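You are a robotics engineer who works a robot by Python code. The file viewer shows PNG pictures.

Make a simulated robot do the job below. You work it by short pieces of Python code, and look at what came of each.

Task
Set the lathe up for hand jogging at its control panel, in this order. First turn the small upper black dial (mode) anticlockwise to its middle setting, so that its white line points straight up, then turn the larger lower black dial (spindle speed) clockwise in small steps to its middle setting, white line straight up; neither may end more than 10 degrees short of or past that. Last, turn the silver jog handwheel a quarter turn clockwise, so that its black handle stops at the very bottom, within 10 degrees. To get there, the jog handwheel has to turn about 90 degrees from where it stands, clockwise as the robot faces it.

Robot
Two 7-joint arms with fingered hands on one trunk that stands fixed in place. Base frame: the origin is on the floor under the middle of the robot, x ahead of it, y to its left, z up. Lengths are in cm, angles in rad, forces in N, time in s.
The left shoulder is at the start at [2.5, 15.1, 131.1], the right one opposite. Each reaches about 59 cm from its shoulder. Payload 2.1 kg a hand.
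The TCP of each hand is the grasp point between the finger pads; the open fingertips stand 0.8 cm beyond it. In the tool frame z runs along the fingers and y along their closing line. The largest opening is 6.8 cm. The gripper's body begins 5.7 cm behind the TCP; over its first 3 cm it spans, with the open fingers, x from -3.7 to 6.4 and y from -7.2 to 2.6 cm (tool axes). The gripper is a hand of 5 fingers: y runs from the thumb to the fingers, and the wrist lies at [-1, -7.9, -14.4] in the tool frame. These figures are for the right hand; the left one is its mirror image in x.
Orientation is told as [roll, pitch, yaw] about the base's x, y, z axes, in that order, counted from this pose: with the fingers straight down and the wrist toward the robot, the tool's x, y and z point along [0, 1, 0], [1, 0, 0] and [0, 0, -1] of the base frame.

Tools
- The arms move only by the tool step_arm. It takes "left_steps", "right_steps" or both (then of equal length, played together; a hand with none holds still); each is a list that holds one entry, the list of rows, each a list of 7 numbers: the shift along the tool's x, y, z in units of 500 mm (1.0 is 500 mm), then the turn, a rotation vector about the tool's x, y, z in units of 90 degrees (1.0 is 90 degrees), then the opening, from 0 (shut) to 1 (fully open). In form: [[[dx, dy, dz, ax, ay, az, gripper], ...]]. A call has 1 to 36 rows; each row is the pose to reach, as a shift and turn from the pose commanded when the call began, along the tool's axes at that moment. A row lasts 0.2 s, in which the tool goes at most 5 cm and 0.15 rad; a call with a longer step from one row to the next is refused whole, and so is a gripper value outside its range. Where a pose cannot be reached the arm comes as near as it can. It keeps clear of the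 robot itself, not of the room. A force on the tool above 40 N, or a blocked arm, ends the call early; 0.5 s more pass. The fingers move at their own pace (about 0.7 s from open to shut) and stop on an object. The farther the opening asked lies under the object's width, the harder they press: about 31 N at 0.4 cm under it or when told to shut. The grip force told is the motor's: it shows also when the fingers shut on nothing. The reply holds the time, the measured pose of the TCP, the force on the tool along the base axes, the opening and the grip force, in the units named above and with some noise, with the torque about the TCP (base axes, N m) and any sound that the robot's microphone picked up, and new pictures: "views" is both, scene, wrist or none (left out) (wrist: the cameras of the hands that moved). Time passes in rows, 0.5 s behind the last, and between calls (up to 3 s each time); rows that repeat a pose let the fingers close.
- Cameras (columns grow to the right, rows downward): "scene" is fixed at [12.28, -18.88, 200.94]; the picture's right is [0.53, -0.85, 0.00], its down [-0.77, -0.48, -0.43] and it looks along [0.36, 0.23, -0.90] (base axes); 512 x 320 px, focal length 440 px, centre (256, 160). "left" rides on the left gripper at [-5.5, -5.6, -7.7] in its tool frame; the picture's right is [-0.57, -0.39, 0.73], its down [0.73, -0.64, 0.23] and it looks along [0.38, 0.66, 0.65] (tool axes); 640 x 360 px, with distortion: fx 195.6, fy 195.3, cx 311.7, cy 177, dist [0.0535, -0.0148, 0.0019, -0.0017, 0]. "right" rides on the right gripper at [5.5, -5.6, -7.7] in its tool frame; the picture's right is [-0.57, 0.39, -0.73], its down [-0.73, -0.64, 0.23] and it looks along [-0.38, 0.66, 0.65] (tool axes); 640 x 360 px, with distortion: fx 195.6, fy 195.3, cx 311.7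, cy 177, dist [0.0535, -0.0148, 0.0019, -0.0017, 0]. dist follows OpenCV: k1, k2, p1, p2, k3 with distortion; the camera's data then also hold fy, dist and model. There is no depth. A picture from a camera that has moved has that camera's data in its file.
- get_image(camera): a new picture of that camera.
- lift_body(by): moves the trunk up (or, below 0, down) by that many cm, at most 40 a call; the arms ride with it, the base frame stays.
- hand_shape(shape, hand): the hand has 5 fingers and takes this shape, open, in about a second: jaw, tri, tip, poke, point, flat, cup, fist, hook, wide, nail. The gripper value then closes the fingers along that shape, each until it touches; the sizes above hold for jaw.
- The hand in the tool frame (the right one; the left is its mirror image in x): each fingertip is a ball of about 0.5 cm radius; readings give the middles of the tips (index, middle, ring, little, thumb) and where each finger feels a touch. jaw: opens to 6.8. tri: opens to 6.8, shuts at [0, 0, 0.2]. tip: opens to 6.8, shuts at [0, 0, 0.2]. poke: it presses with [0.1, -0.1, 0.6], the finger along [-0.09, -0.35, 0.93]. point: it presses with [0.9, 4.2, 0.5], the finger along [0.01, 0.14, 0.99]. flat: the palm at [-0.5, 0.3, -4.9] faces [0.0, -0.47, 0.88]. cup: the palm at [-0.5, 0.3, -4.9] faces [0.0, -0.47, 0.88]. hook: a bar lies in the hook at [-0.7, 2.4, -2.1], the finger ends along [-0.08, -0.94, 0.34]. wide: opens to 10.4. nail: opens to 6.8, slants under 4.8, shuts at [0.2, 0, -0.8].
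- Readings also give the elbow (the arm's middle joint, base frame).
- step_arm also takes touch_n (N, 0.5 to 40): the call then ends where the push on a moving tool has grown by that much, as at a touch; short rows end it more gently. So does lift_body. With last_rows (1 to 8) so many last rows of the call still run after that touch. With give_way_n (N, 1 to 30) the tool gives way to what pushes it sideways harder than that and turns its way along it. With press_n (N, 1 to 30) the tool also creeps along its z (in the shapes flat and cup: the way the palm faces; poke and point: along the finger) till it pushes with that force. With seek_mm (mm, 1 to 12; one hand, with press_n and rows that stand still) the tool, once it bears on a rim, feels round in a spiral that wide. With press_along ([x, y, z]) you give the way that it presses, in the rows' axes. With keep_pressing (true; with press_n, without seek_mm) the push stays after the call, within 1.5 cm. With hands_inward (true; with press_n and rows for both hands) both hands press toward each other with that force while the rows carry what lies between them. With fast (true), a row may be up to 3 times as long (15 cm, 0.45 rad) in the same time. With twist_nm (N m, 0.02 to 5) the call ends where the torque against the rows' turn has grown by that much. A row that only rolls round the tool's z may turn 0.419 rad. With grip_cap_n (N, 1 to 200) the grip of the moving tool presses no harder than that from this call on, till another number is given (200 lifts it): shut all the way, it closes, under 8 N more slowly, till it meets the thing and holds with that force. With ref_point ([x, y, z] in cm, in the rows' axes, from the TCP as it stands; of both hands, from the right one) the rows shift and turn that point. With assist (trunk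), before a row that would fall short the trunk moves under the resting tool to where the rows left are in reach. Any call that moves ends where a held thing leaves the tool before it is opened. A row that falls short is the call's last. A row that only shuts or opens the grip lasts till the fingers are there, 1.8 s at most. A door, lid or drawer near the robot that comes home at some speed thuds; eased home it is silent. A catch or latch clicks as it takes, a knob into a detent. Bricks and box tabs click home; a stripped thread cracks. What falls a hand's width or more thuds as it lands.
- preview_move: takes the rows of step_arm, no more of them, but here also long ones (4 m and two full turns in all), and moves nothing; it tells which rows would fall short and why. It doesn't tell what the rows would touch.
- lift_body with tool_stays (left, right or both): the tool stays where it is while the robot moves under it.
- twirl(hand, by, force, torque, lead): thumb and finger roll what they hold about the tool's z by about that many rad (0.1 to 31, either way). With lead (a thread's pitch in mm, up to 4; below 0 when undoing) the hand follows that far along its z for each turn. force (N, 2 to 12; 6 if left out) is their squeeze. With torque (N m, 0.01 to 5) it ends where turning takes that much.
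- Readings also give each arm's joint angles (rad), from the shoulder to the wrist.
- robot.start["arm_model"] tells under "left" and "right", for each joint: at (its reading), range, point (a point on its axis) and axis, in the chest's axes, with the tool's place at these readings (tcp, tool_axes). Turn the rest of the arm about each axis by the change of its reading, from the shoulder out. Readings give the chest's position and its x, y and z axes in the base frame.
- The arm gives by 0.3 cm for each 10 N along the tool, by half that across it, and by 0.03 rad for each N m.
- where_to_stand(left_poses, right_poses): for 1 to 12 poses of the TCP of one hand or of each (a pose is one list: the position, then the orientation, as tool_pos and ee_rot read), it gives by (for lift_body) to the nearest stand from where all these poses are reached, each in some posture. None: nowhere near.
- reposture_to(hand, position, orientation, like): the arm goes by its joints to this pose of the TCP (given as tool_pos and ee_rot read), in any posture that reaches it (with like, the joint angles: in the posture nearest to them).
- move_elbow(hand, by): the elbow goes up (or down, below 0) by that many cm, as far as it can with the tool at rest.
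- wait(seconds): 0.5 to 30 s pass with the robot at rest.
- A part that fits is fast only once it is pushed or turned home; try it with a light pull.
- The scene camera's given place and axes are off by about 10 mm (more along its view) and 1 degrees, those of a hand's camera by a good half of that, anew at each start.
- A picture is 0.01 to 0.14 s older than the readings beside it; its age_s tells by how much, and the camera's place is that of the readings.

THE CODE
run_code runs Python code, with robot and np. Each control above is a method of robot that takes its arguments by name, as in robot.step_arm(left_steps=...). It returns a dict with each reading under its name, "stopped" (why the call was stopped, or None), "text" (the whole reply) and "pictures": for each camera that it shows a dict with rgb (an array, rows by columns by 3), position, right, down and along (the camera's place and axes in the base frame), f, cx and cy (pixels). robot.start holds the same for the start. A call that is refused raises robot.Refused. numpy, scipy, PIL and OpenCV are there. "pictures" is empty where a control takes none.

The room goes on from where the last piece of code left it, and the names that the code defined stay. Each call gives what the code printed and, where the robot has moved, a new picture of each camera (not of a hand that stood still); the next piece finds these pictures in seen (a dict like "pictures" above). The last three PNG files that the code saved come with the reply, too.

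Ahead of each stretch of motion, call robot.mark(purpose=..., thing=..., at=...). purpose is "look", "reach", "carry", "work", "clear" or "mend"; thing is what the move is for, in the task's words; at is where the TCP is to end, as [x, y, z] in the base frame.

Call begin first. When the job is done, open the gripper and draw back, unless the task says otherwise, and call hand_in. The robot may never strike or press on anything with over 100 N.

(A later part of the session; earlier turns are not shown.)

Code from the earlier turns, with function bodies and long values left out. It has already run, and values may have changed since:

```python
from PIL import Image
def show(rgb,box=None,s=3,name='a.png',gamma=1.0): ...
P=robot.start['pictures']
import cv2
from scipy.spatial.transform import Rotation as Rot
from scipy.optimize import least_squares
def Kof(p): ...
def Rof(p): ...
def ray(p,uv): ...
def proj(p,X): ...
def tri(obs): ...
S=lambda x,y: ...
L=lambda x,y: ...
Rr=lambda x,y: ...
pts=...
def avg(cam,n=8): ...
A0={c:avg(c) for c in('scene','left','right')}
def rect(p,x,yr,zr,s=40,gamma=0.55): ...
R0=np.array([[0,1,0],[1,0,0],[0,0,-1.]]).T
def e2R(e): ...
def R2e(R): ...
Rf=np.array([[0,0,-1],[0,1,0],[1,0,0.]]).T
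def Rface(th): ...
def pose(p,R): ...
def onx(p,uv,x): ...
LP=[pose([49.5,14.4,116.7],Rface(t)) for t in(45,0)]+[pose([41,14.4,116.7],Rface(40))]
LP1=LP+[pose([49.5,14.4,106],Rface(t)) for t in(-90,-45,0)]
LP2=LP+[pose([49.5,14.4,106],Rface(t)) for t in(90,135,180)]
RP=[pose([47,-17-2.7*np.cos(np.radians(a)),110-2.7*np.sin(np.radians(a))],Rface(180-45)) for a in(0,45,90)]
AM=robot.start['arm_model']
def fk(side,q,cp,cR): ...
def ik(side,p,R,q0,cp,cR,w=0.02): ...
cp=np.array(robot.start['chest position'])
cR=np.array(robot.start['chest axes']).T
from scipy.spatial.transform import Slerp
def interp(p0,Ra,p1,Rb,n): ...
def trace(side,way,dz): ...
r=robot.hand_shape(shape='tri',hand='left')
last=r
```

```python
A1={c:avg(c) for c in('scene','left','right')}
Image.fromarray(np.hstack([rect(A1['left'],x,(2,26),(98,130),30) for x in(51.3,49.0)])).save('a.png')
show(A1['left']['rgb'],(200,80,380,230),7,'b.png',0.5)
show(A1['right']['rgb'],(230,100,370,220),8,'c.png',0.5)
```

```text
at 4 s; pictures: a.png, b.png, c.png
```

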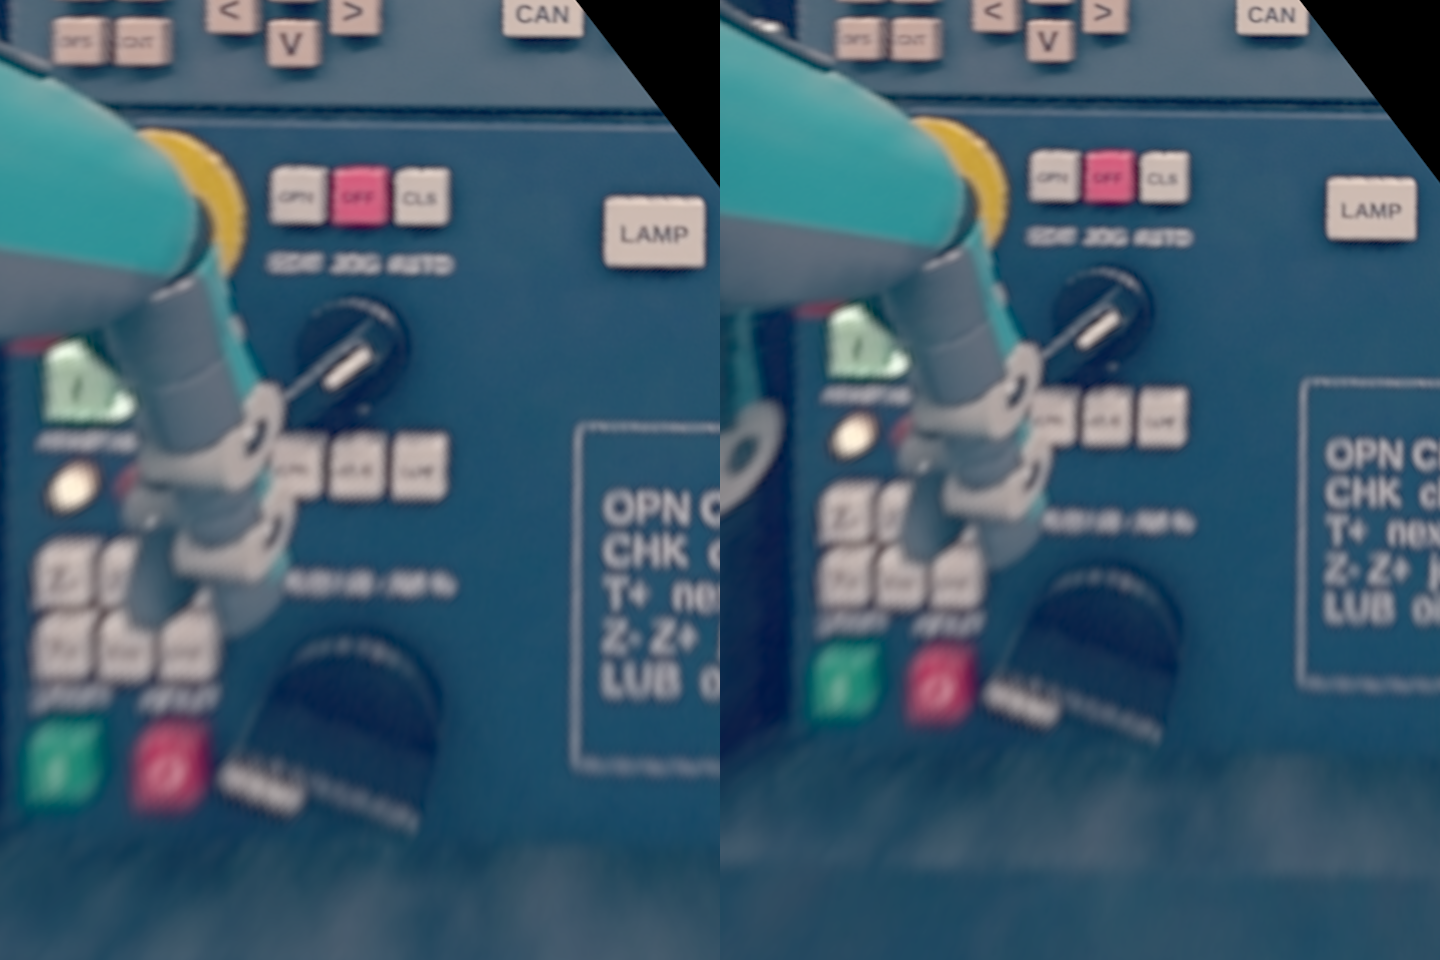

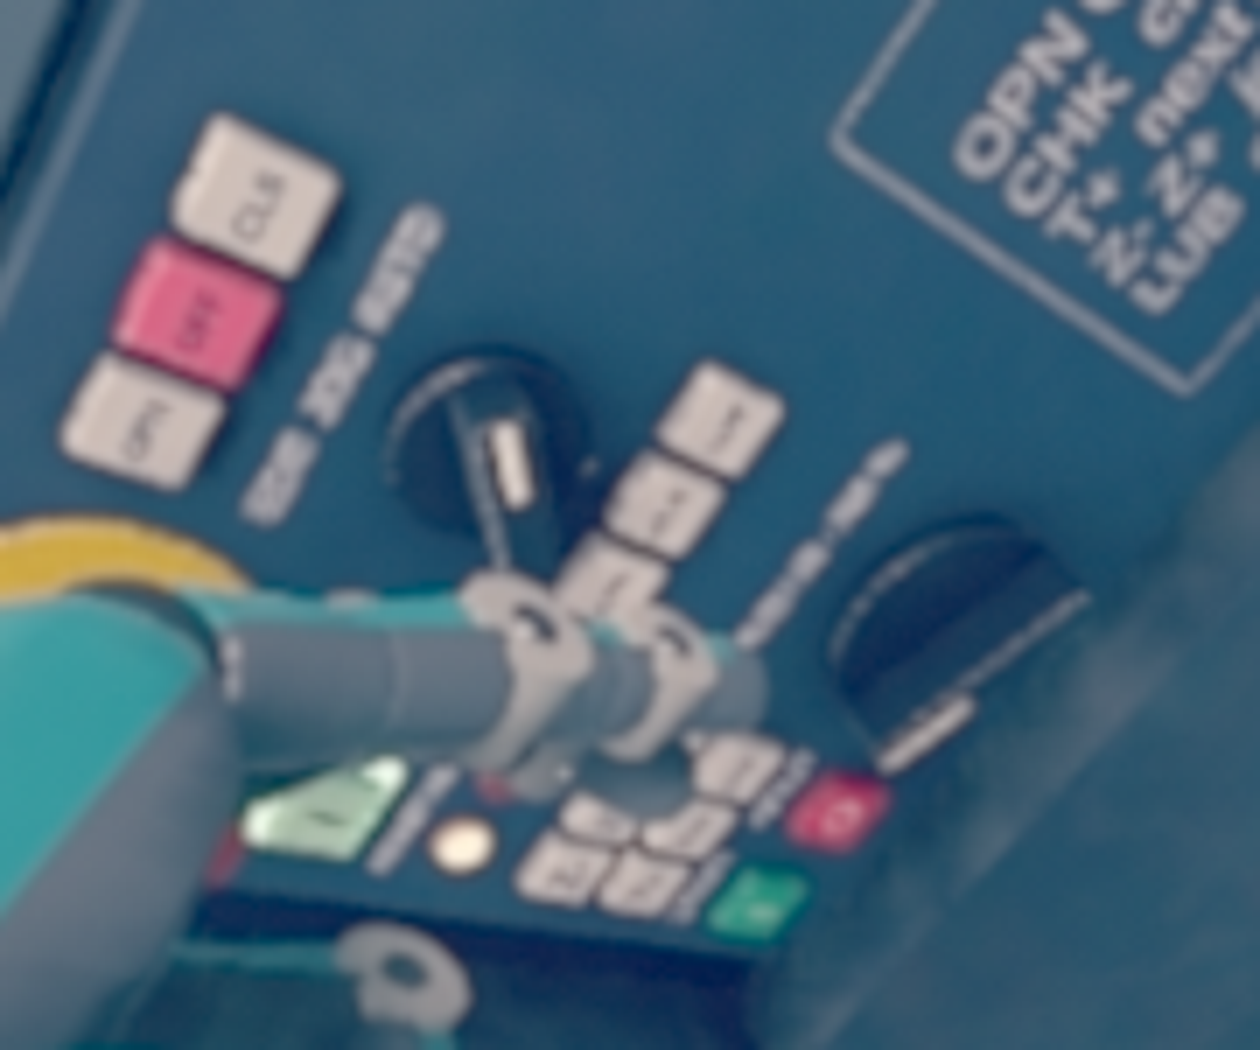

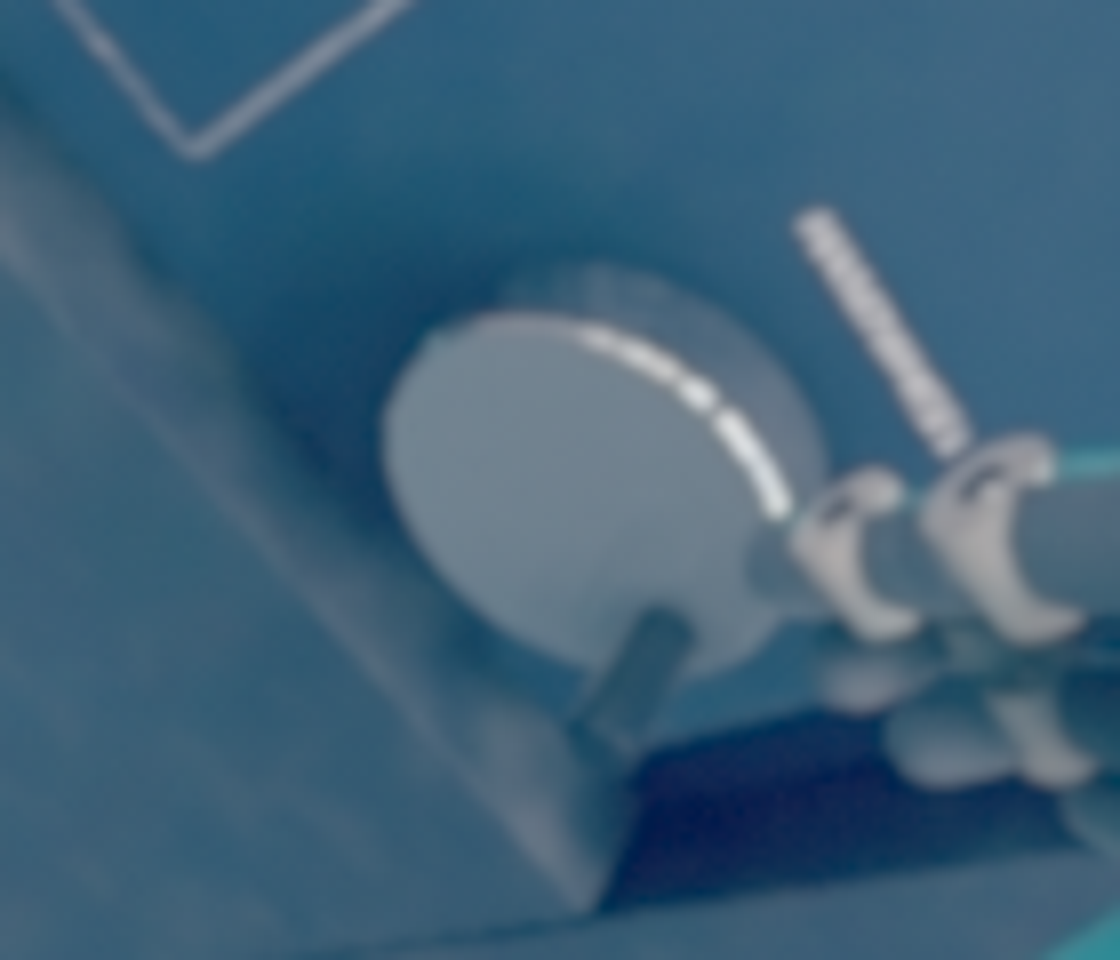

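```python
def meas(side,r=None):
    r=r or last
    return np.array(r[side+'_tool_pos'],float),e2R(r[side+'_ee_rot'])
CMD={s:meas(s) for s in('left','right')}
def mkrows(side,poses,grips):
    p0,Ra=CMD[side]; rows=[]
    for (p,R),g in zip(poses,grips):
        rows.append([float(v) for v in np.r_[Ra.T@(np.array(p)-p0)/50,Rot.from_matrix(Ra.T@R).as_rotvec()/(np.pi/2),g]])
    return rows
def smooth(p0,Ra,p1,Rb,n):
    s=Slerp([0,1],Rot.from_matrix([Ra,Rb])); t=np.linspace(0,1,n+1)[1:]
    t=0.5*t+0.5*(3*t**2-2*t**3)
    return [(np.array(p0)+(np.array(p1)-np.array(p0))*u,s(min(u,1)).as_matrix()) for u in t]
def brief(r,side):
    p,R=meas(side,r)
    print('stopped:',r['stopped'],'| pos',p,'| z-axis',R[:,2],'| roll %.1f'%np.degrees(np.arctan2(R[2,1],R[1,1])))
    for l in r['text'].split('\n'):
        if (l.startswith(side) and not any(k in l for k in('tool_pos','ee_rot','shape'))) or not(l.startswith(('left','right','trunk','chest axes'))): print('  ',l)
def play(side,poses,grips,**kw):
    global last
    if np.isscalar(grips): grips=[grips]*len(poses)
    r=robot.step_arm(**{side+'_steps':[mkrows(side,poses,grips)]},**kw); last=r
    CMD[side]=poses[-1] if r['stopped'] is None else meas(side,r)
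    brief(r,side); return r
ps=smooth(*CMD['left'],[42.5,14.3,118.5],Rface(45),16)
gs=np.linspace(1,0.55,16)
print(robot.preview_move(left_steps=[mkrows('left',ps,gs)])['text'])
```

```text
every row is in reach
left fingertips at the last pose, as now bent (base frame): [[42.4, 16.7, 121.6], [42.5, 17.6, 120.8], [38.9, 15.2, 116.9], [38.6, 15.7, 116.4], [42.3, 11.6, 115.7]]
at 4 s; pictures: scene
```

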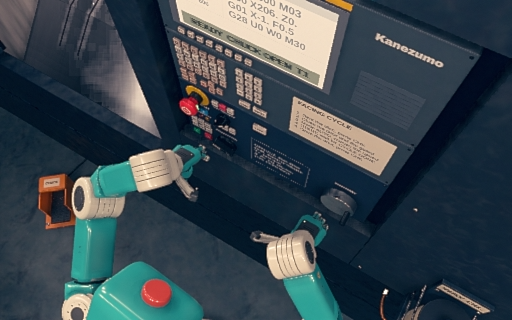

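```python
robot.mark(purpose="reach",thing="small upper black dial (mode)",at=[49.5,14.3,118.5])
r=play('left',ps,gs)
A2={c:avg(c) for c in('scene','left')}
Image.fromarray(np.hstack([rect(A2['left'],x,(2,26),(98,130),30) for x in(51.3,49.0)])).save('a.png')
show(A2['left']['rgb'],(160,20,480,300),4,'b.png',0.5)
```

```text
stopped: None | pos [ 42.22  14.47 118.44] | z-axis [ 1.     0.007 -0.001] | roll 45.0
   time_s: 8.3
   left_force: [-0.6, 0.5, -0.1]
   left_ft_torque: [-0.01, -0.03, 0.02]
   left_opening: 3.77
   left_gripper_force: 0.1
   left_fingertips: [[-0.6, 2.28, 0.25], [0.57, 2.29, 0.3], [1.68, -0.45, -3.58], [2.38, -0.48, -4.13], [-0.04, -2.31, 0.22]]
   left_joint angles: [1.606, 0.787, -1.461, 2.168, -0.466, -1.808, 2.258]
   left_elbow: [21.16, 28.68, 110.64]
   left joints allow a turn about the tool's z of: [2.443, -1.92]
   chest position: [2.35, -0.01, 111.2]
at 8 s; pictures: scene, left, a.png, b.png
```

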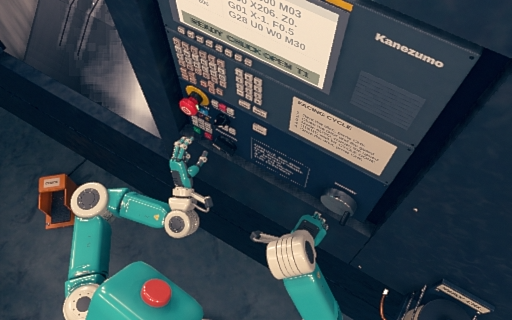

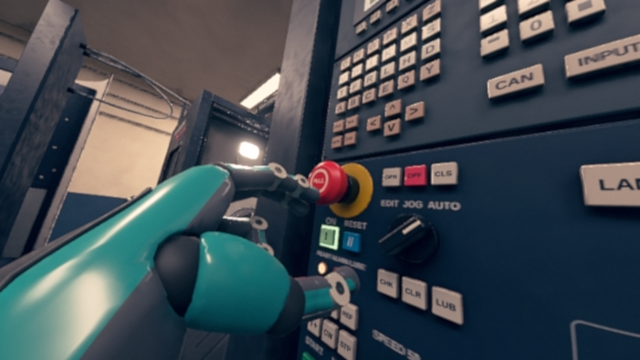

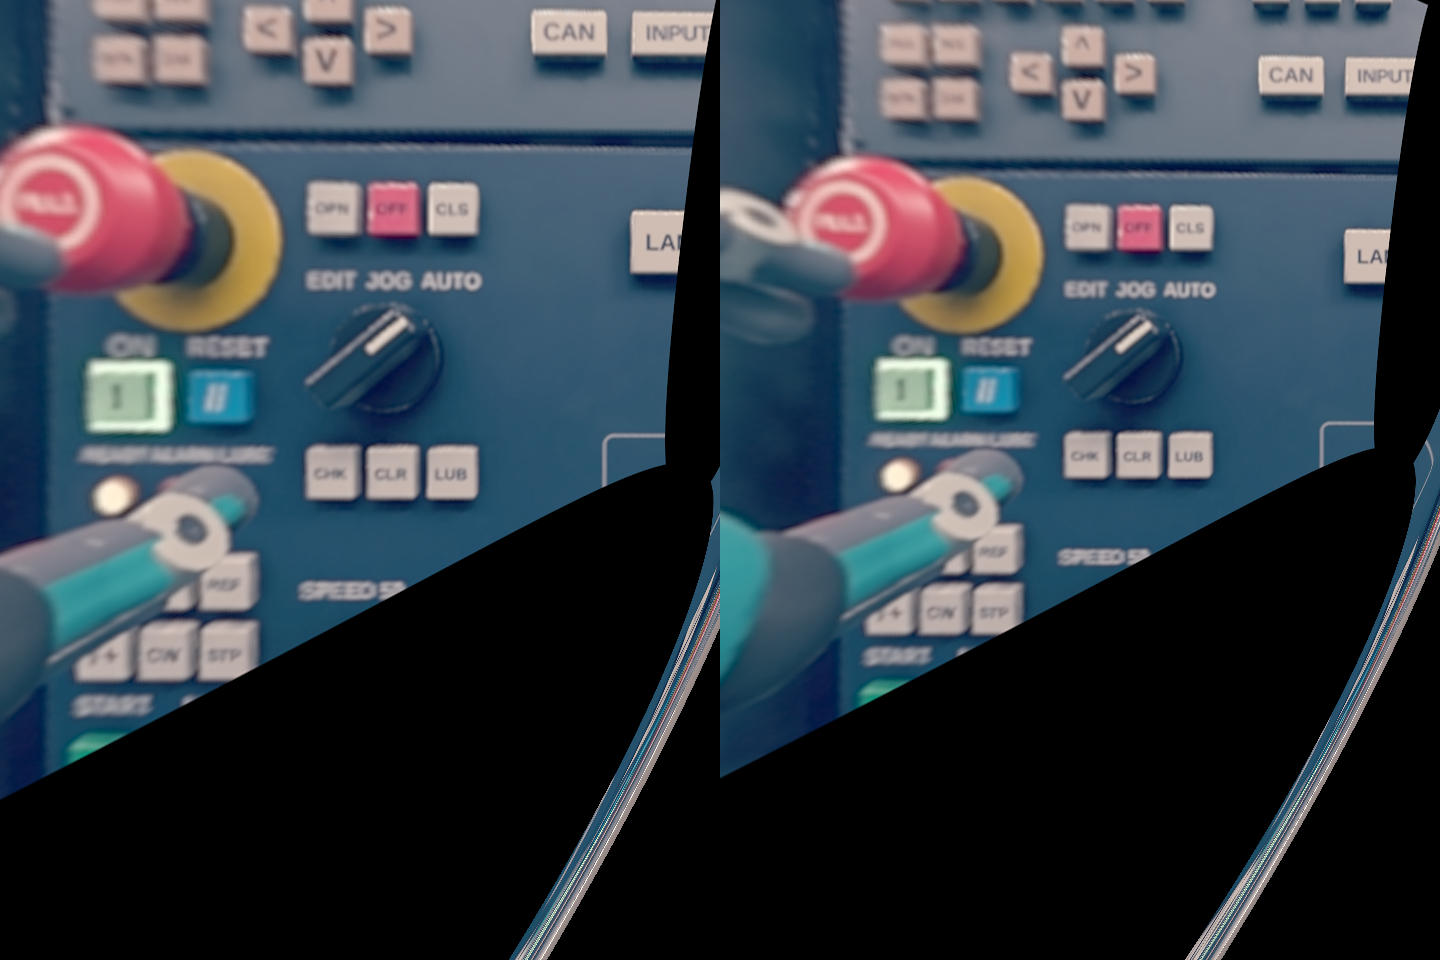

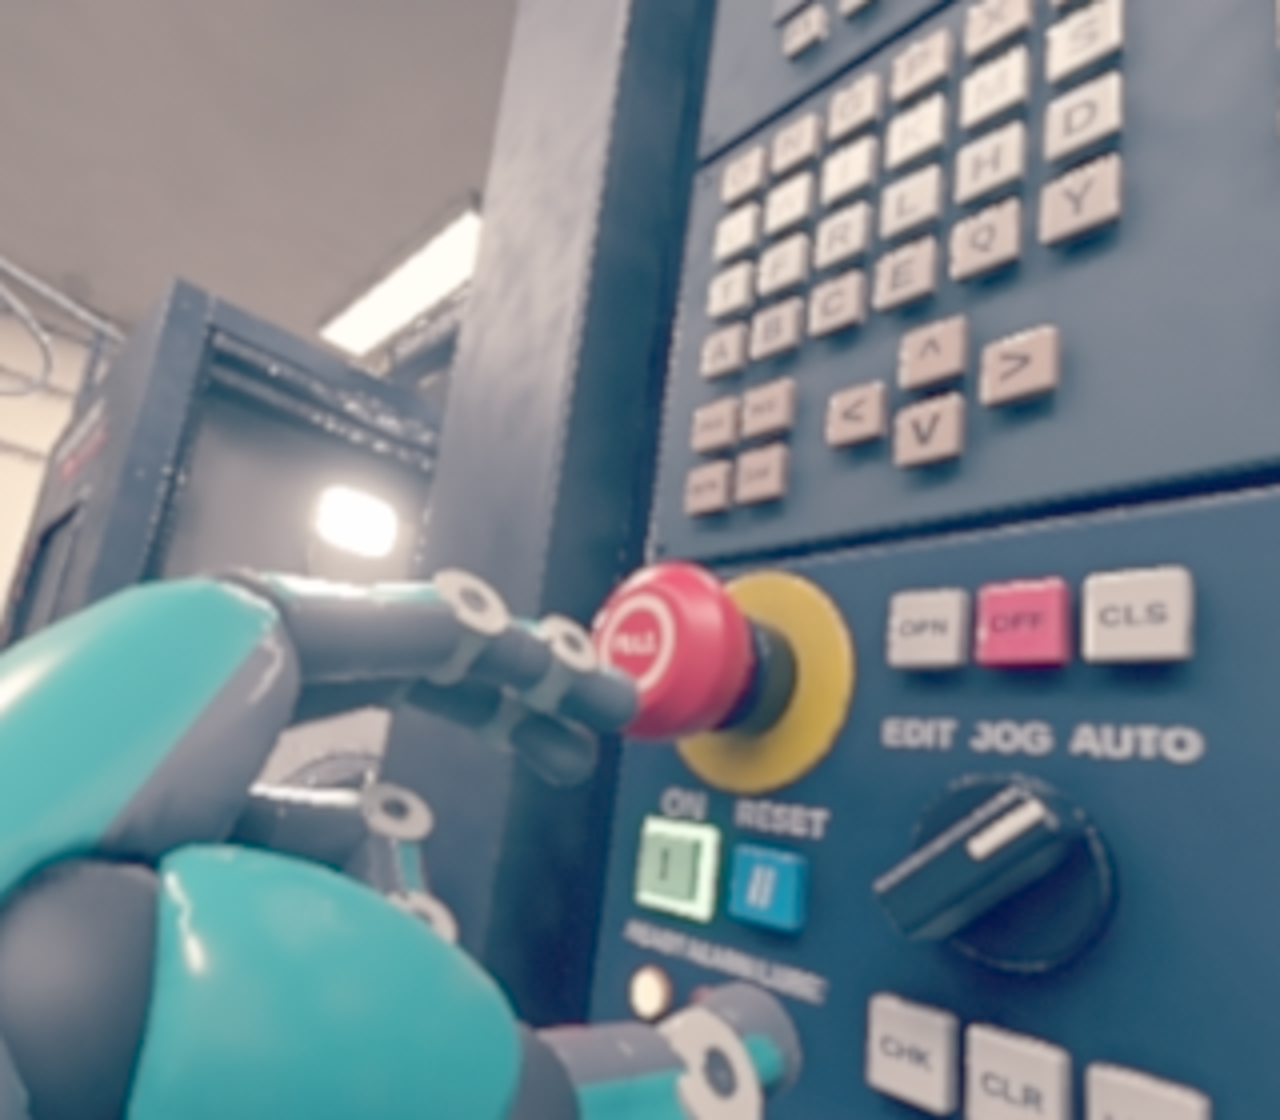

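```python
def unrect(p,x,yr,zr,s,uv): return proj(p,[x,yr[1]-uv[0]/s,zr[1]-uv[1]/s])[0]
V={'S':(A0['scene'],'scene'),'L0':(A0['left'],'left'),'R0':(A0['right'],'right'),'L1':(A1['left'],'left'),'R1':(A1['right'],'right'),'L2':(A2['left'],'left')}
OBS={}
def add(v,d,fn):
    for k,uv in d.items(): OBS.setdefault(k,{})[v]=np.array(fn(uv),float)
add('L1',dict(LAMP=(654,234),CAN=(542,14),V=(291,45),lt=(229,11),gt=(352,12),OPN=(296,197),OFF=(358,198),CLS=(420,198),JOG=(356,263),EDIT=(294,263),AUTO=(421,264),LUB=(416,470),CLR=(354,470),boxTL=(578,426),boxBL=(577,767),w_out=(370,347),w_in=(327,388),ready=(73,488),red=(170,770),green=(62,768),W_out=(222,774),W_in=(303,803),SPEED=(370,584)),lambda uv:unrect(A1['left'],51.3,(2,26),(98,130),30,uv))
add('L2',dict(CAN=(568,33),V=(326,63),lt=(266,29),gt=(387,30),OPN=(332,209),OFF=(391,209),CLS=(452,209),EDIT=(331,281),JOG=(389,281),AUTO=(451,281),CLR=(390,474),LUB=(451,474),boxTL=(604,436),w_out=(404,319),w_in=(369,352),ready=(114,496)),lambda uv:unrect(A2['left'],51.3,(2,26),(98,130),30,uv))
add('L0',dict(LAMP=(990-520,182),CAN=(918-520,37),V=(752-520,54),lt=(712-520,34),gt=(794-520,34),JOG=(797-520,193),boxTL=(944-520,297),boxBL=(941-520,528),ready=(612-520,350)),lambda uv:unrect(A0['left'],51.3,(2,28),(98,130),20,uv))
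add('R0',dict(LAMP=(1520-1040,154),boxTL=(1484-1040,265),boxBL=(1480-1040,474)),lambda uv:unrect(A0['right'],51.3,(2,28),(98,130),20,uv))
add('S',dict(LAMP=(463,207),boxTL=(427,314),boxBL=(423,537)),lambda uv:unrect(A0['scene'],51.3,(2,28),(98,130),20,uv))
nm={id(P['scene']):'S',id(P['left']):'L0',id(P['right']):'R0'}
for k in('labelBL','labelTL','labelBR','boxTR','boxBR','handle_tip','handle_base'):
    for p,uv in pts[k]: OBS.setdefault(k,{})[nm[id(p)]]=np.array(uv)
for k,k2 in(('bigdial_white_tip','W_out'),('bigdial_white_ctr','W_in'),('estop','estop')):
    for p,uv in pts[k]: OBS.setdefault(k2,{})[nm[id(p)]]=np.array(uv)
add('L2',dict(estop=(636,641)),lambda uv:(160+uv[0]/4-.5,20+uv[1]/4-.5))
add('R1',dict(boxBR=(195,152),handle_tip=(605,735),handle_base=(668,628)),lambda uv:(230+uv[0]/8-.5,100+uv[1]/8-.5))
show(A1['right']['rgb'],(150,0,500,230),4,'a.png',0.6)
show(A1['left']['rgb'],(260,0,500,200),5,'b.png',0.6)
show(A2['left']['rgb'],(280,140,480,320),6,'c.png',0.6)
```

```text
at 8 s; pictures: a.png, b.png, c.png
```

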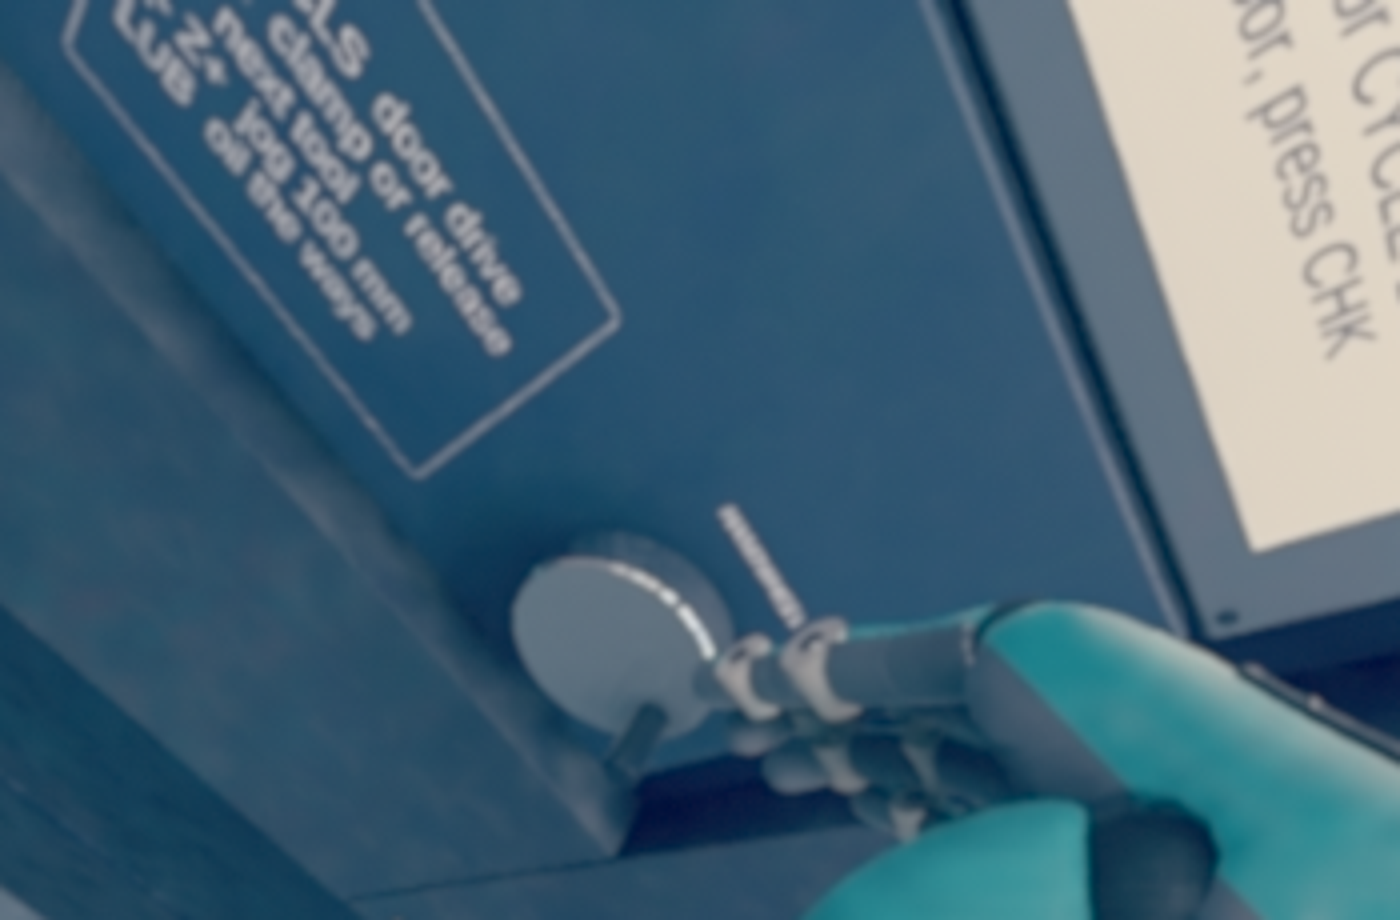

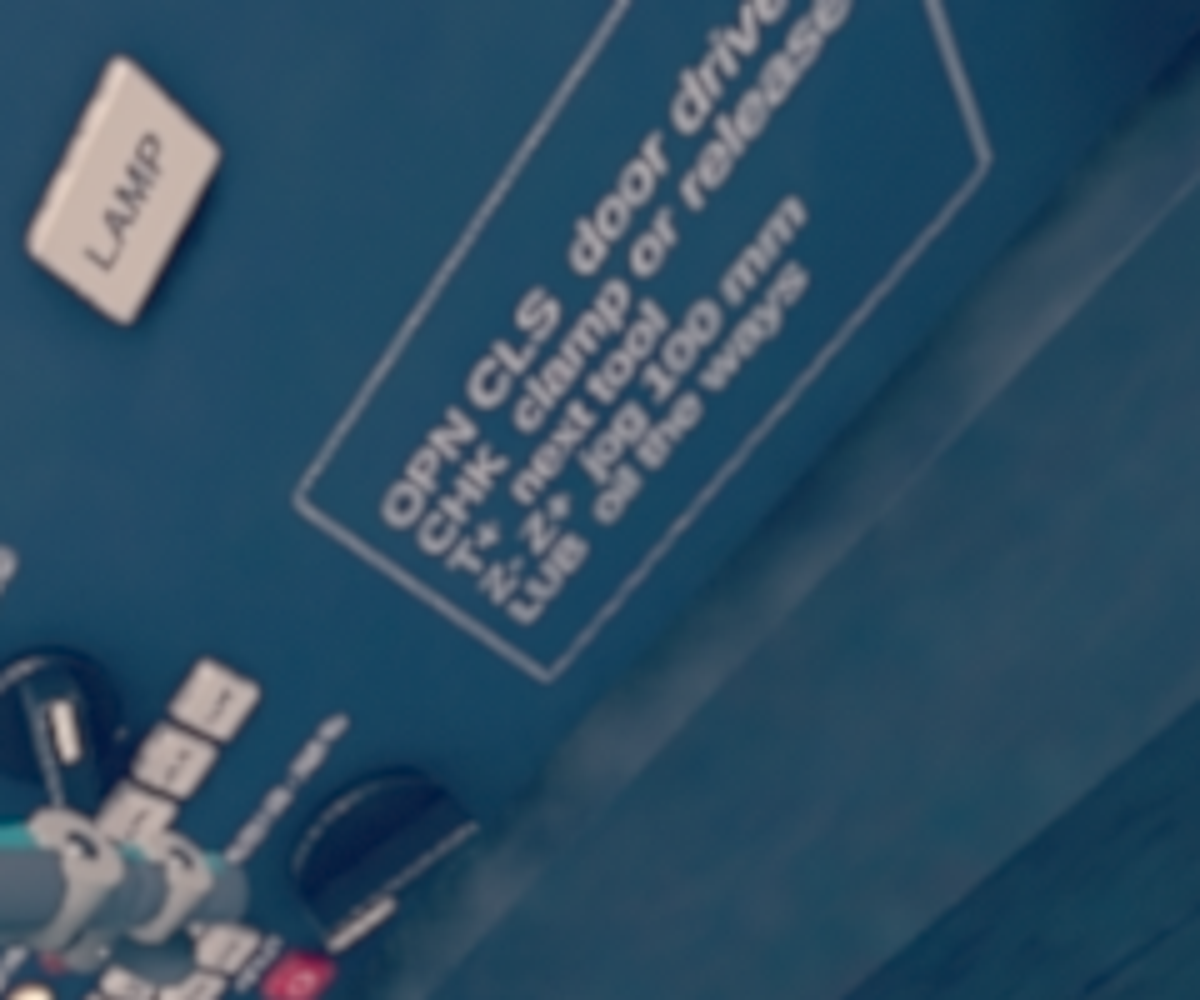

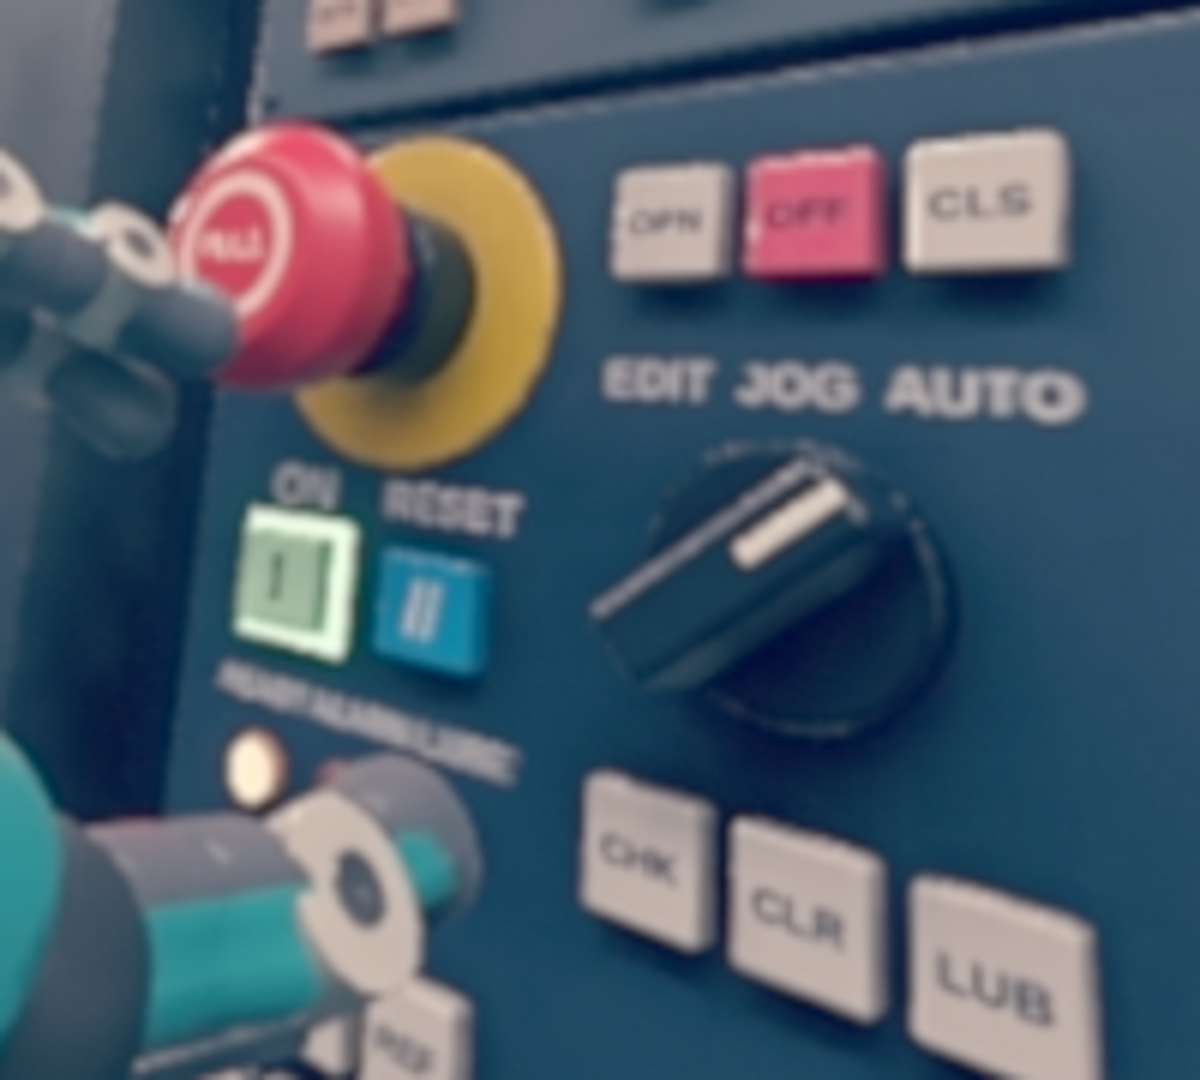

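```python
add('R1',dict(boxBL=(66,43),boxTR=(619,320),boxBR=(418,475),labelBR=(1252,552)),lambda uv:(150+uv[0]/4-.5,uv[1]/4-.5))
add('L1',dict(boxBR=(989,160),boxTL=(298,498),boxBL=(547,680)),lambda uv:(260+uv[0]/5-.5,uv[1]/5-.5))
def corr(p,d):
    q=dict(p);R=Rof(p);q['position']=np.array(p['position'])+R@d[:3];R2=R@Rot.from_rotvec(d[3:6]).as_matrix()
    q['right'],q['down'],q['along']=R2.T;return q
cams=['scene','left','right']
FLAT=['JOG','EDIT','AUTO','boxTL','boxBL','boxTR','boxBR']
def BA(verbose=True):
    global MOUNT,XP,VC
    keys=[k for k in OBS if len(OBS[k])>1]; vs=list(V)
    X0=np.array([tri([(V[v][0],uv) for v,uv in OBS[k].items()])[0] for k in keys])
    nv=len(vs)
    def un(x): return x[:18].reshape(3,6),x[18:18+6*nv].reshape(nv,6),x[18+6*nv:-3].reshape(-1,3),x[-3:]
    def f(x):
        m,e,X,pl=un(x); res=[]
        for i,v in enumerate(vs):
            c=corr(V[v][0],m[cams.index(V[v][1])]+e[i]); idx=[j for j,k in enumerate(keys) if v in OBS[k]]
            if idx: res.append(((proj(c,X[idx])-np.array([OBS[keys[j]][v] for j in idx]))/0.5).ravel())
        sg=np.array([[.6,.6,1,.012,.012,.012],[.35]*3+[.007]*3,[.35]*3+[.007]*3])
        res+= [(m/sg).ravel(),(e/np.array([.04]*3+[.0015]*3)).ravel()]
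        res.append(np.array([(X[keys.index(k)][0]-pl[0]-pl[1]*X[keys.index(k)][1]-pl[2]*(X[keys.index(k)][2]-115))/0.03 for k in FLAT if k in keys]+[pl[2]/0.003]))
        return np.concatenate(res)
    s=least_squares(f,np.r_[np.zeros(18+6*nv),X0.ravel(),51.3,0,0],loss='soft_l1',x_scale='jac')
    m,e,X,pl=un(s.x); MOUNT=dict(zip(cams,m)); XP=dict(zip(keys,X)); VC={v:corr(V[v][0],m[cams.index(V[v][1])]+e[i]) for i,v in enumerate(vs)}
    sd=np.sqrt(np.diag(np.linalg.inv(s.jac.T@s.jac))); _,_,SX,spl=un(sd)
    print('rms',np.sqrt(np.mean(s.fun**2)),'plane',pl,spl);print(m)
    if verbose:
        for j,k in enumerate(keys): print(k,X[j],SX[j],{v:round(float(np.linalg.norm(proj(VC[v],X[j])[0]-uv)),1) for v,uv in OBS[k].items()})
BA()
p,R=meas('left')
tips=p+np.array(last['left_fingertips'])@R.T
print('tips raw',(proj(A2['left'],tips)+.5-[280,140])*6,'\ncorr',(proj(VC['L2'],tips)+.5-[280,140])*6)
```

```text
rms 0.5741104071519598 plane [51.159  0.003  0.001] [0.172 0.007 0.003]
[[ 0.119  0.166 -1.325  0.008  0.001  0.016]
 [-0.207 -0.84   0.58  -0.002  0.007 -0.004]
 [-0.064  0.033 -0.47  -0.002 -0.002 -0.003]]
LAMP [ 50.644   4.043 122.731] [0.185 0.293 0.162] {'L1': 0.7, 'L0': 0.6, 'R0': 0.1, 'S': 0.3}
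CAN [ 50.726   7.488 129.431] [0.151 0.298 0.14 ] {'L1': 0.1, 'L2': 0.0, 'L0': 0.2}
V [ 50.8    15.265 128.435] [0.161 0.306 0.14 ] {'L1': 0.2, 'L2': 0.2, 'L0': 0.3}
lt [ 50.713  17.128 129.467] [0.156 0.307 0.141] {'L1': 0.1, 'L2': 0.1, 'L0': 0.1}
gt [ 50.712  13.301 129.466] [0.157 0.303 0.14 ] {'L1': 0.4, 'L2': 0.3, 'L0': 0.3}
OPN [ 50.719  15.027 123.74 ] [0.189 0.31  0.139] {'L1': 0.1, 'L2': 0.1}
OFF [ 50.675  13.116 123.734] [0.185 0.305 0.139] {'L1': 0.1, 'L2': 0.1}
CLS [ 50.677  11.183 123.747] [0.181 0.301 0.139] {'L1': 0.1, 'L2': 0.1}
JOG [ 51.199  13.374 121.506] [0.165 0.303 0.14 ] {'L1': 0.2, 'L2': 0.1, 'L0': 0.6}
EDIT [ 51.209  15.31  121.503] [0.169 0.308 0.141] {'L1': 0.3, 'L2': 0.2}
AUTO [ 51.197  11.334 121.51 ] [0.164 0.3   0.14 ] {'L1': 0.1, 'L2': 0.0}
LUB [ 50.89   11.251 115.218] [0.313 0.308 0.167] {'L1': 0.7, 'L2': 0.2}
CLR [ 50.855  13.208 115.226] [0.272 0.314 0.163] {'L1': 0.4, 'L2': 0.2}
boxTL [ 51.188   6.268 116.407] [0.164 0.295 0.146] {'L1': 0.2, 'L2': 0.2, 'L0': 0.1, 'R0': 0.5, 'S': 0.1}
boxBL [ 51.161   6.411 105.738] [0.168 0.304 0.2  ] {'L1': 0.1, 'L0': 1.0, 'R0': 0.0, 'S': 0.3, 'R1': 0.1}
w_out [ 48.791  12.021 120.126] [0.205 0.305 0.14 ] {'L1': 0.7, 'L2': 0.3}
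w_in [ 48.48   12.906 119.197] [0.207 0.308 0.141] {'L1': 0.7, 'L2': 0.3}
ready [ 50.721  21.895 114.574] [0.226 0.349 0.165] {'L1': 0.7, 'L2': 0.3, 'L0': 0.6}
W_out [ 48.709  15.908 108.233] [0.235 0.335 0.345] {'L1': 0.5, 'S': 0.3, 'L0': 0.5, 'R0': 0.5}
W_in [ 48.627  13.801 107.684] [0.241 0.344 0.422] {'L1': 1.1, 'S': 0.2, 'L0': 0.9, 'R0': 0.4}
labelBL [ 51.126  -2.434 127.931] [0.225 0.287 0.22 ] {'S': 0.1, 'L0': 0.3, 'R0': 0.4}
labelTL [ 51.087  -2.552 139.512] [0.267 0.283 0.197] {'S': 0.0, 'R0': 0.0}
labelBR [ 51.215 -21.554 127.821] [0.234 0.291 0.194] {'S': 0.3, 'R0': 0.4, 'R1': 0.1}
boxTR [ 51.14   -8.317 116.379] [0.199 0.286 0.19 ] {'S': 0.3, 'L0': 0.2, 'R0': 0.2, 'R1': 0.1}
boxBR [ 51.122  -8.338 105.827] [0.2   0.297 0.226] {'L0': 0.7, 'R0': 0.2, 'R1': 0.6, 'L1': 0.3}
handle_tip [ 45.998 -19.67  110.16 ] [0.232 0.311 0.272] {'S': 0.5, 'L0': 0.3, 'R0': 1.0, 'R1': 0.1}
handle_base [ 48.882 -19.6   110.133] [0.251 0.311 0.279] {'S': 0.3, 'L0': 0.6, 'R0': 0.7, 'R1': 0.4}
estop [ 46.766  19.825 122.845] [0.151 0.312 0.144] {'S': 0.2, 'L0': 0.2, 'L2': 0.2}
tips raw [[ 183.176  272.988]
 [ 125.188  351.137]
 [-229.094  637.398]
 [-345.604  701.592]
 [ 363.599  710.539]] 
corr [[ 196.638  356.309]
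 [ 134.59   434.962]
 [-240.764  787.189]
 [-367.495  859.719]
 [ 395.174  855.77 ]]
at 8 s; pictures: none, as the robot has not moved
```

```python
KNOWN=[('L2',tips[i],np.array([280+u/6-.5,140+v/6-.5]),s) for i,(u,v,s) in {0:(192,333,1.),1:(128,410,1.),4:(410,838,2.)}.items()]
def BA(verbose=True):
    global MOUNT,XP,VC
    keys=[k for k in OBS if len(OBS[k])>1]; vs=list(V)
    X0=np.array([tri([(V[v][0],uv) for v,uv in OBS[k].items()])[0] for k in keys])
    nv=len(vs)
    def un(x): return x[:18].reshape(3,6),x[18:18+6*nv].reshape(nv,6),x[18+6*nv:-3].reshape(-1,3),x[-3:]
    def f(x):
        m,e,X,pl=un(x); res=[]
        for i,v in enumerate(vs):
            c=corr(V[v][0],m[cams.index(V[v][1])]+e[i]); idx=[j for j,k in enumerate(keys) if v in OBS[k]]
            if idx: res.append(((proj(c,X[idx])-np.array([OBS[keys[j]][v] for j in idx]))/0.5).ravel())
        for v,Xk,uv,s in KNOWN: res.append((proj(corr(V[v][0],m[cams.index(V[v][1])]),Xk)[0]-uv)/s)
        sg=np.array([[.6,.6,1,.012,.012,.012],[.4]*3+[.007]*3,[.4]*3+[.007]*3])
        res+= [(m/sg).ravel(),(e/np.array([.06]*3+[.002]*3)).ravel()]
        res.append(np.array([(X[keys.index(k)][0]-pl[0]-pl[1]*X[keys.index(k)][1]-pl[2]*(X[keys.index(k)][2]-115))/0.03 for k in FLAT if k in keys]+[pl[2]/0.003]))
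        return np.concatenate(res)
    s=least_squares(f,np.r_[np.zeros(18+6*nv),X0.ravel(),51.3,0,0],loss='soft_l1',x_scale='jac')
    m,e,X,pl=un(s.x); MOUNT=dict(zip(cams,m)); XP=dict(zip(keys,X)); VC={v:corr(V[v][0],m[cams.index(V[v][1])]+e[i]) for i,v in enumerate(vs)}
    sd=np.sqrt(np.diag(np.linalg.inv(s.jac.T@s.jac))); _,_,SX,spl=un(sd)
    print('rms',np.sqrt(np.mean(s.fun**2)),'plane',pl,spl);print(m)
    for j,k in enumerate(keys):
        if verbose is True or (verbose and k in verbose): print(k,X[j],SX[j],{v:round(float(np.linalg.norm(proj(VC[v],X[j])[0]-uv)),1) for v,uv in OBS[k].items()})
BA(['JOG','OFF','CLR','w_out','w_in','W_out','W_in','estop','handle_tip','handle_base'])
def grid(p,x,yr,zr,s=80,gamma=.45):
    im=rect(p,x,yr,zr,s,gamma).copy()
    for y in range(int(np.ceil(yr[0])),int(yr[1])+1):
        u=int((yr[1]-y)*s); cv2.line(im,(u,0),(u,12),(255,255,0),1); cv2.putText(im,str(y),(u+2,24),0,.45,(255,255,0))
        for z in range(int(np.ceil(zr[0])),int(zr[1])+1): cv2.circle(im,(u,int((zr[1]-z)*s)),1,(255,255,0),-1)
    for z in range(int(np.ceil(zr[0])),int(zr[1])+1): cv2.putText(im,str(z),(2,int((zr[1]-z)*s)+4),0,.45,(255,255,0))
    cv2.putText(im,'x=%.1f'%x,(40,im.shape[0]-8),0,.6,(255,255,255))
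    return im
Image.fromarray(np.vstack([np.hstack([grid(VC[v],x,(10,17),(115.5,122.5),70) for x in(51.1,50.3,48.7)]) for v in('L2','L1')])).save('a.png')
```

```text
rms 0.5778094584602939 plane [51.261  0.001  0.001] [0.15  0.007 0.003]
[[ 0.016  0.124 -1.114  0.009  0.     0.014]
 [-0.206 -0.567  0.83  -0.001  0.006 -0.006]
 [-0.266 -0.126 -0.389 -0.    -0.001 -0.003]]
OFF [ 50.761  13.375 123.548] [0.159 0.129 0.091] {'L1': 0.1, 'L2': 0.1}
JOG [ 51.281  13.627 121.324] [0.138 0.127 0.091] {'L1': 0.2, 'L2': 0.0, 'L0': 0.6}
CLR [ 50.913  13.436 115.071] [0.255 0.154 0.121] {'L1': 0.4, 'L2': 0.2}
w_out [ 48.875  12.269 119.942] [0.182 0.13  0.086] {'L1': 0.7, 'L2': 0.3}
w_in [ 48.563  13.149 119.014] [0.185 0.136 0.087] {'L1': 0.7, 'L2': 0.3}
W_out [ 48.777  16.125 108.111] [0.228 0.213 0.329] {'L1': 0.4, 'S': 0.3, 'L0': 0.6, 'R0': 0.5}
W_in [ 48.703  14.027 107.558] [0.237 0.229 0.431] {'L1': 1.2, 'S': 0.2, 'L0': 0.9, 'R0': 0.4}
handle_tip [ 46.127 -19.447 110.002] [0.226 0.22  0.267] {'S': 0.5, 'L0': 0.3, 'R0': 1.0, 'R1': 0.1}
handle_base [ 49.008 -19.371 109.986] [0.245 0.218 0.275] {'S': 0.3, 'L0': 0.6, 'R0': 0.7, 'R1': 0.4}
estop [ 46.854  20.072 122.643] [0.126 0.142 0.089] {'S': 0.1, 'L0': 0.1, 'L2': 0.1}
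at 8 s; pictures: a.png
```

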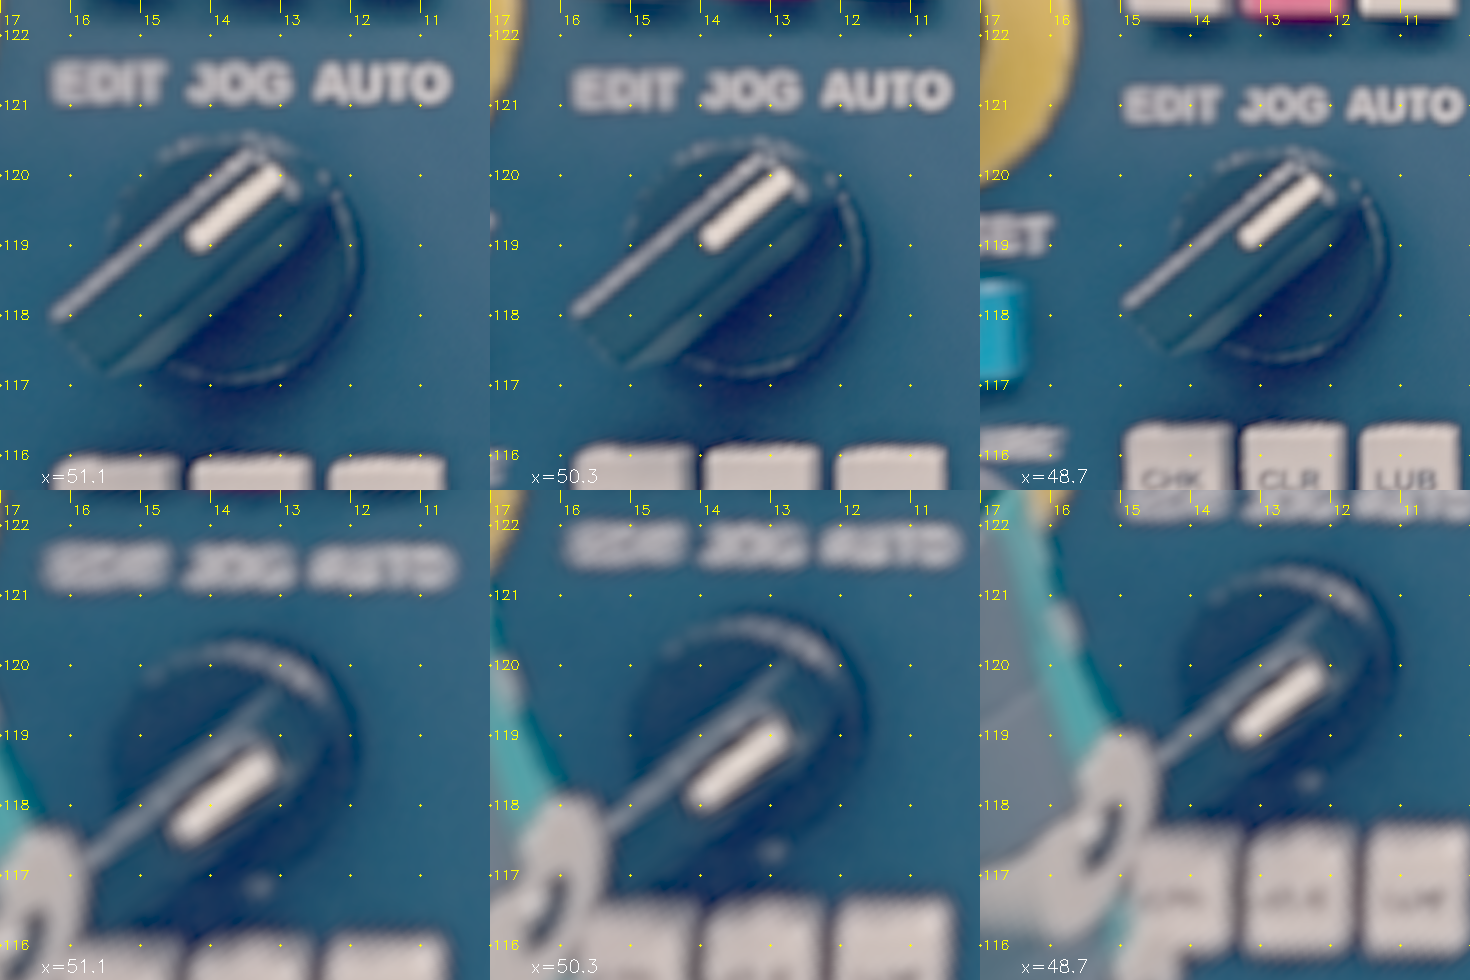

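```python
D1=np.array([49.25,13.42,118.8])
p0,Ra=CMD['left']
# the hand stands a little off the tracked command: take the measured pose as the origin
CMD['left']=meas('left'); p0,Ra=CMD['left']
n=8; ps=[]
for i,(p,R) in enumerate(smooth(p0,Ra,D1,Rface(45),n)):
    u=min(1,(i+1)/4); p=p.copy(); p[1:]=p0[1:]+(D1[1:]-p0[1:])*u; ps.append((p,R))
robot.mark(purpose="reach",thing="small upper black dial (mode)",at=D1.tolist())
r=play('left',ps,np.linspace(.53,.42,n),touch_n=5)
def cam(c,n=4): return corr(avg(c,n),MOUNT[c])
C=cam('left')
show(C['rgb'],(220,100,440,300),5,'a.png',0.5)
```

```text
stopped: None | pos [ 49.31  13.27 118.85] | z-axis [ 1.    -0.004 -0.001] | roll 45.1
   time_s: 11.7
   left_force: [-0.1, -0.1, 0.0]
   left_ft_torque: [-0.02, 0.02, 0.03]
   left_opening: 2.75
   left_gripper_force: 0.0
   left_fingertips: [[-0.48, 1.89, 0.28], [0.54, 1.93, 0.24], [1.68, -0.45, -3.58], [2.38, -0.48, -4.13], [0.01, -2.01, 0.24]]
   left_joint angles: [1.632, 0.606, -1.463, 1.728, -0.449, -1.562, 2.365]
   left_elbow: [23.17, 25.69, 110.73]
   left joints allow a turn about the tool's z of: [6.283, -2.618]
   chest position: [2.37, -0.04, 111.07]
at 12 s; pictures: scene, left, a.png
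```

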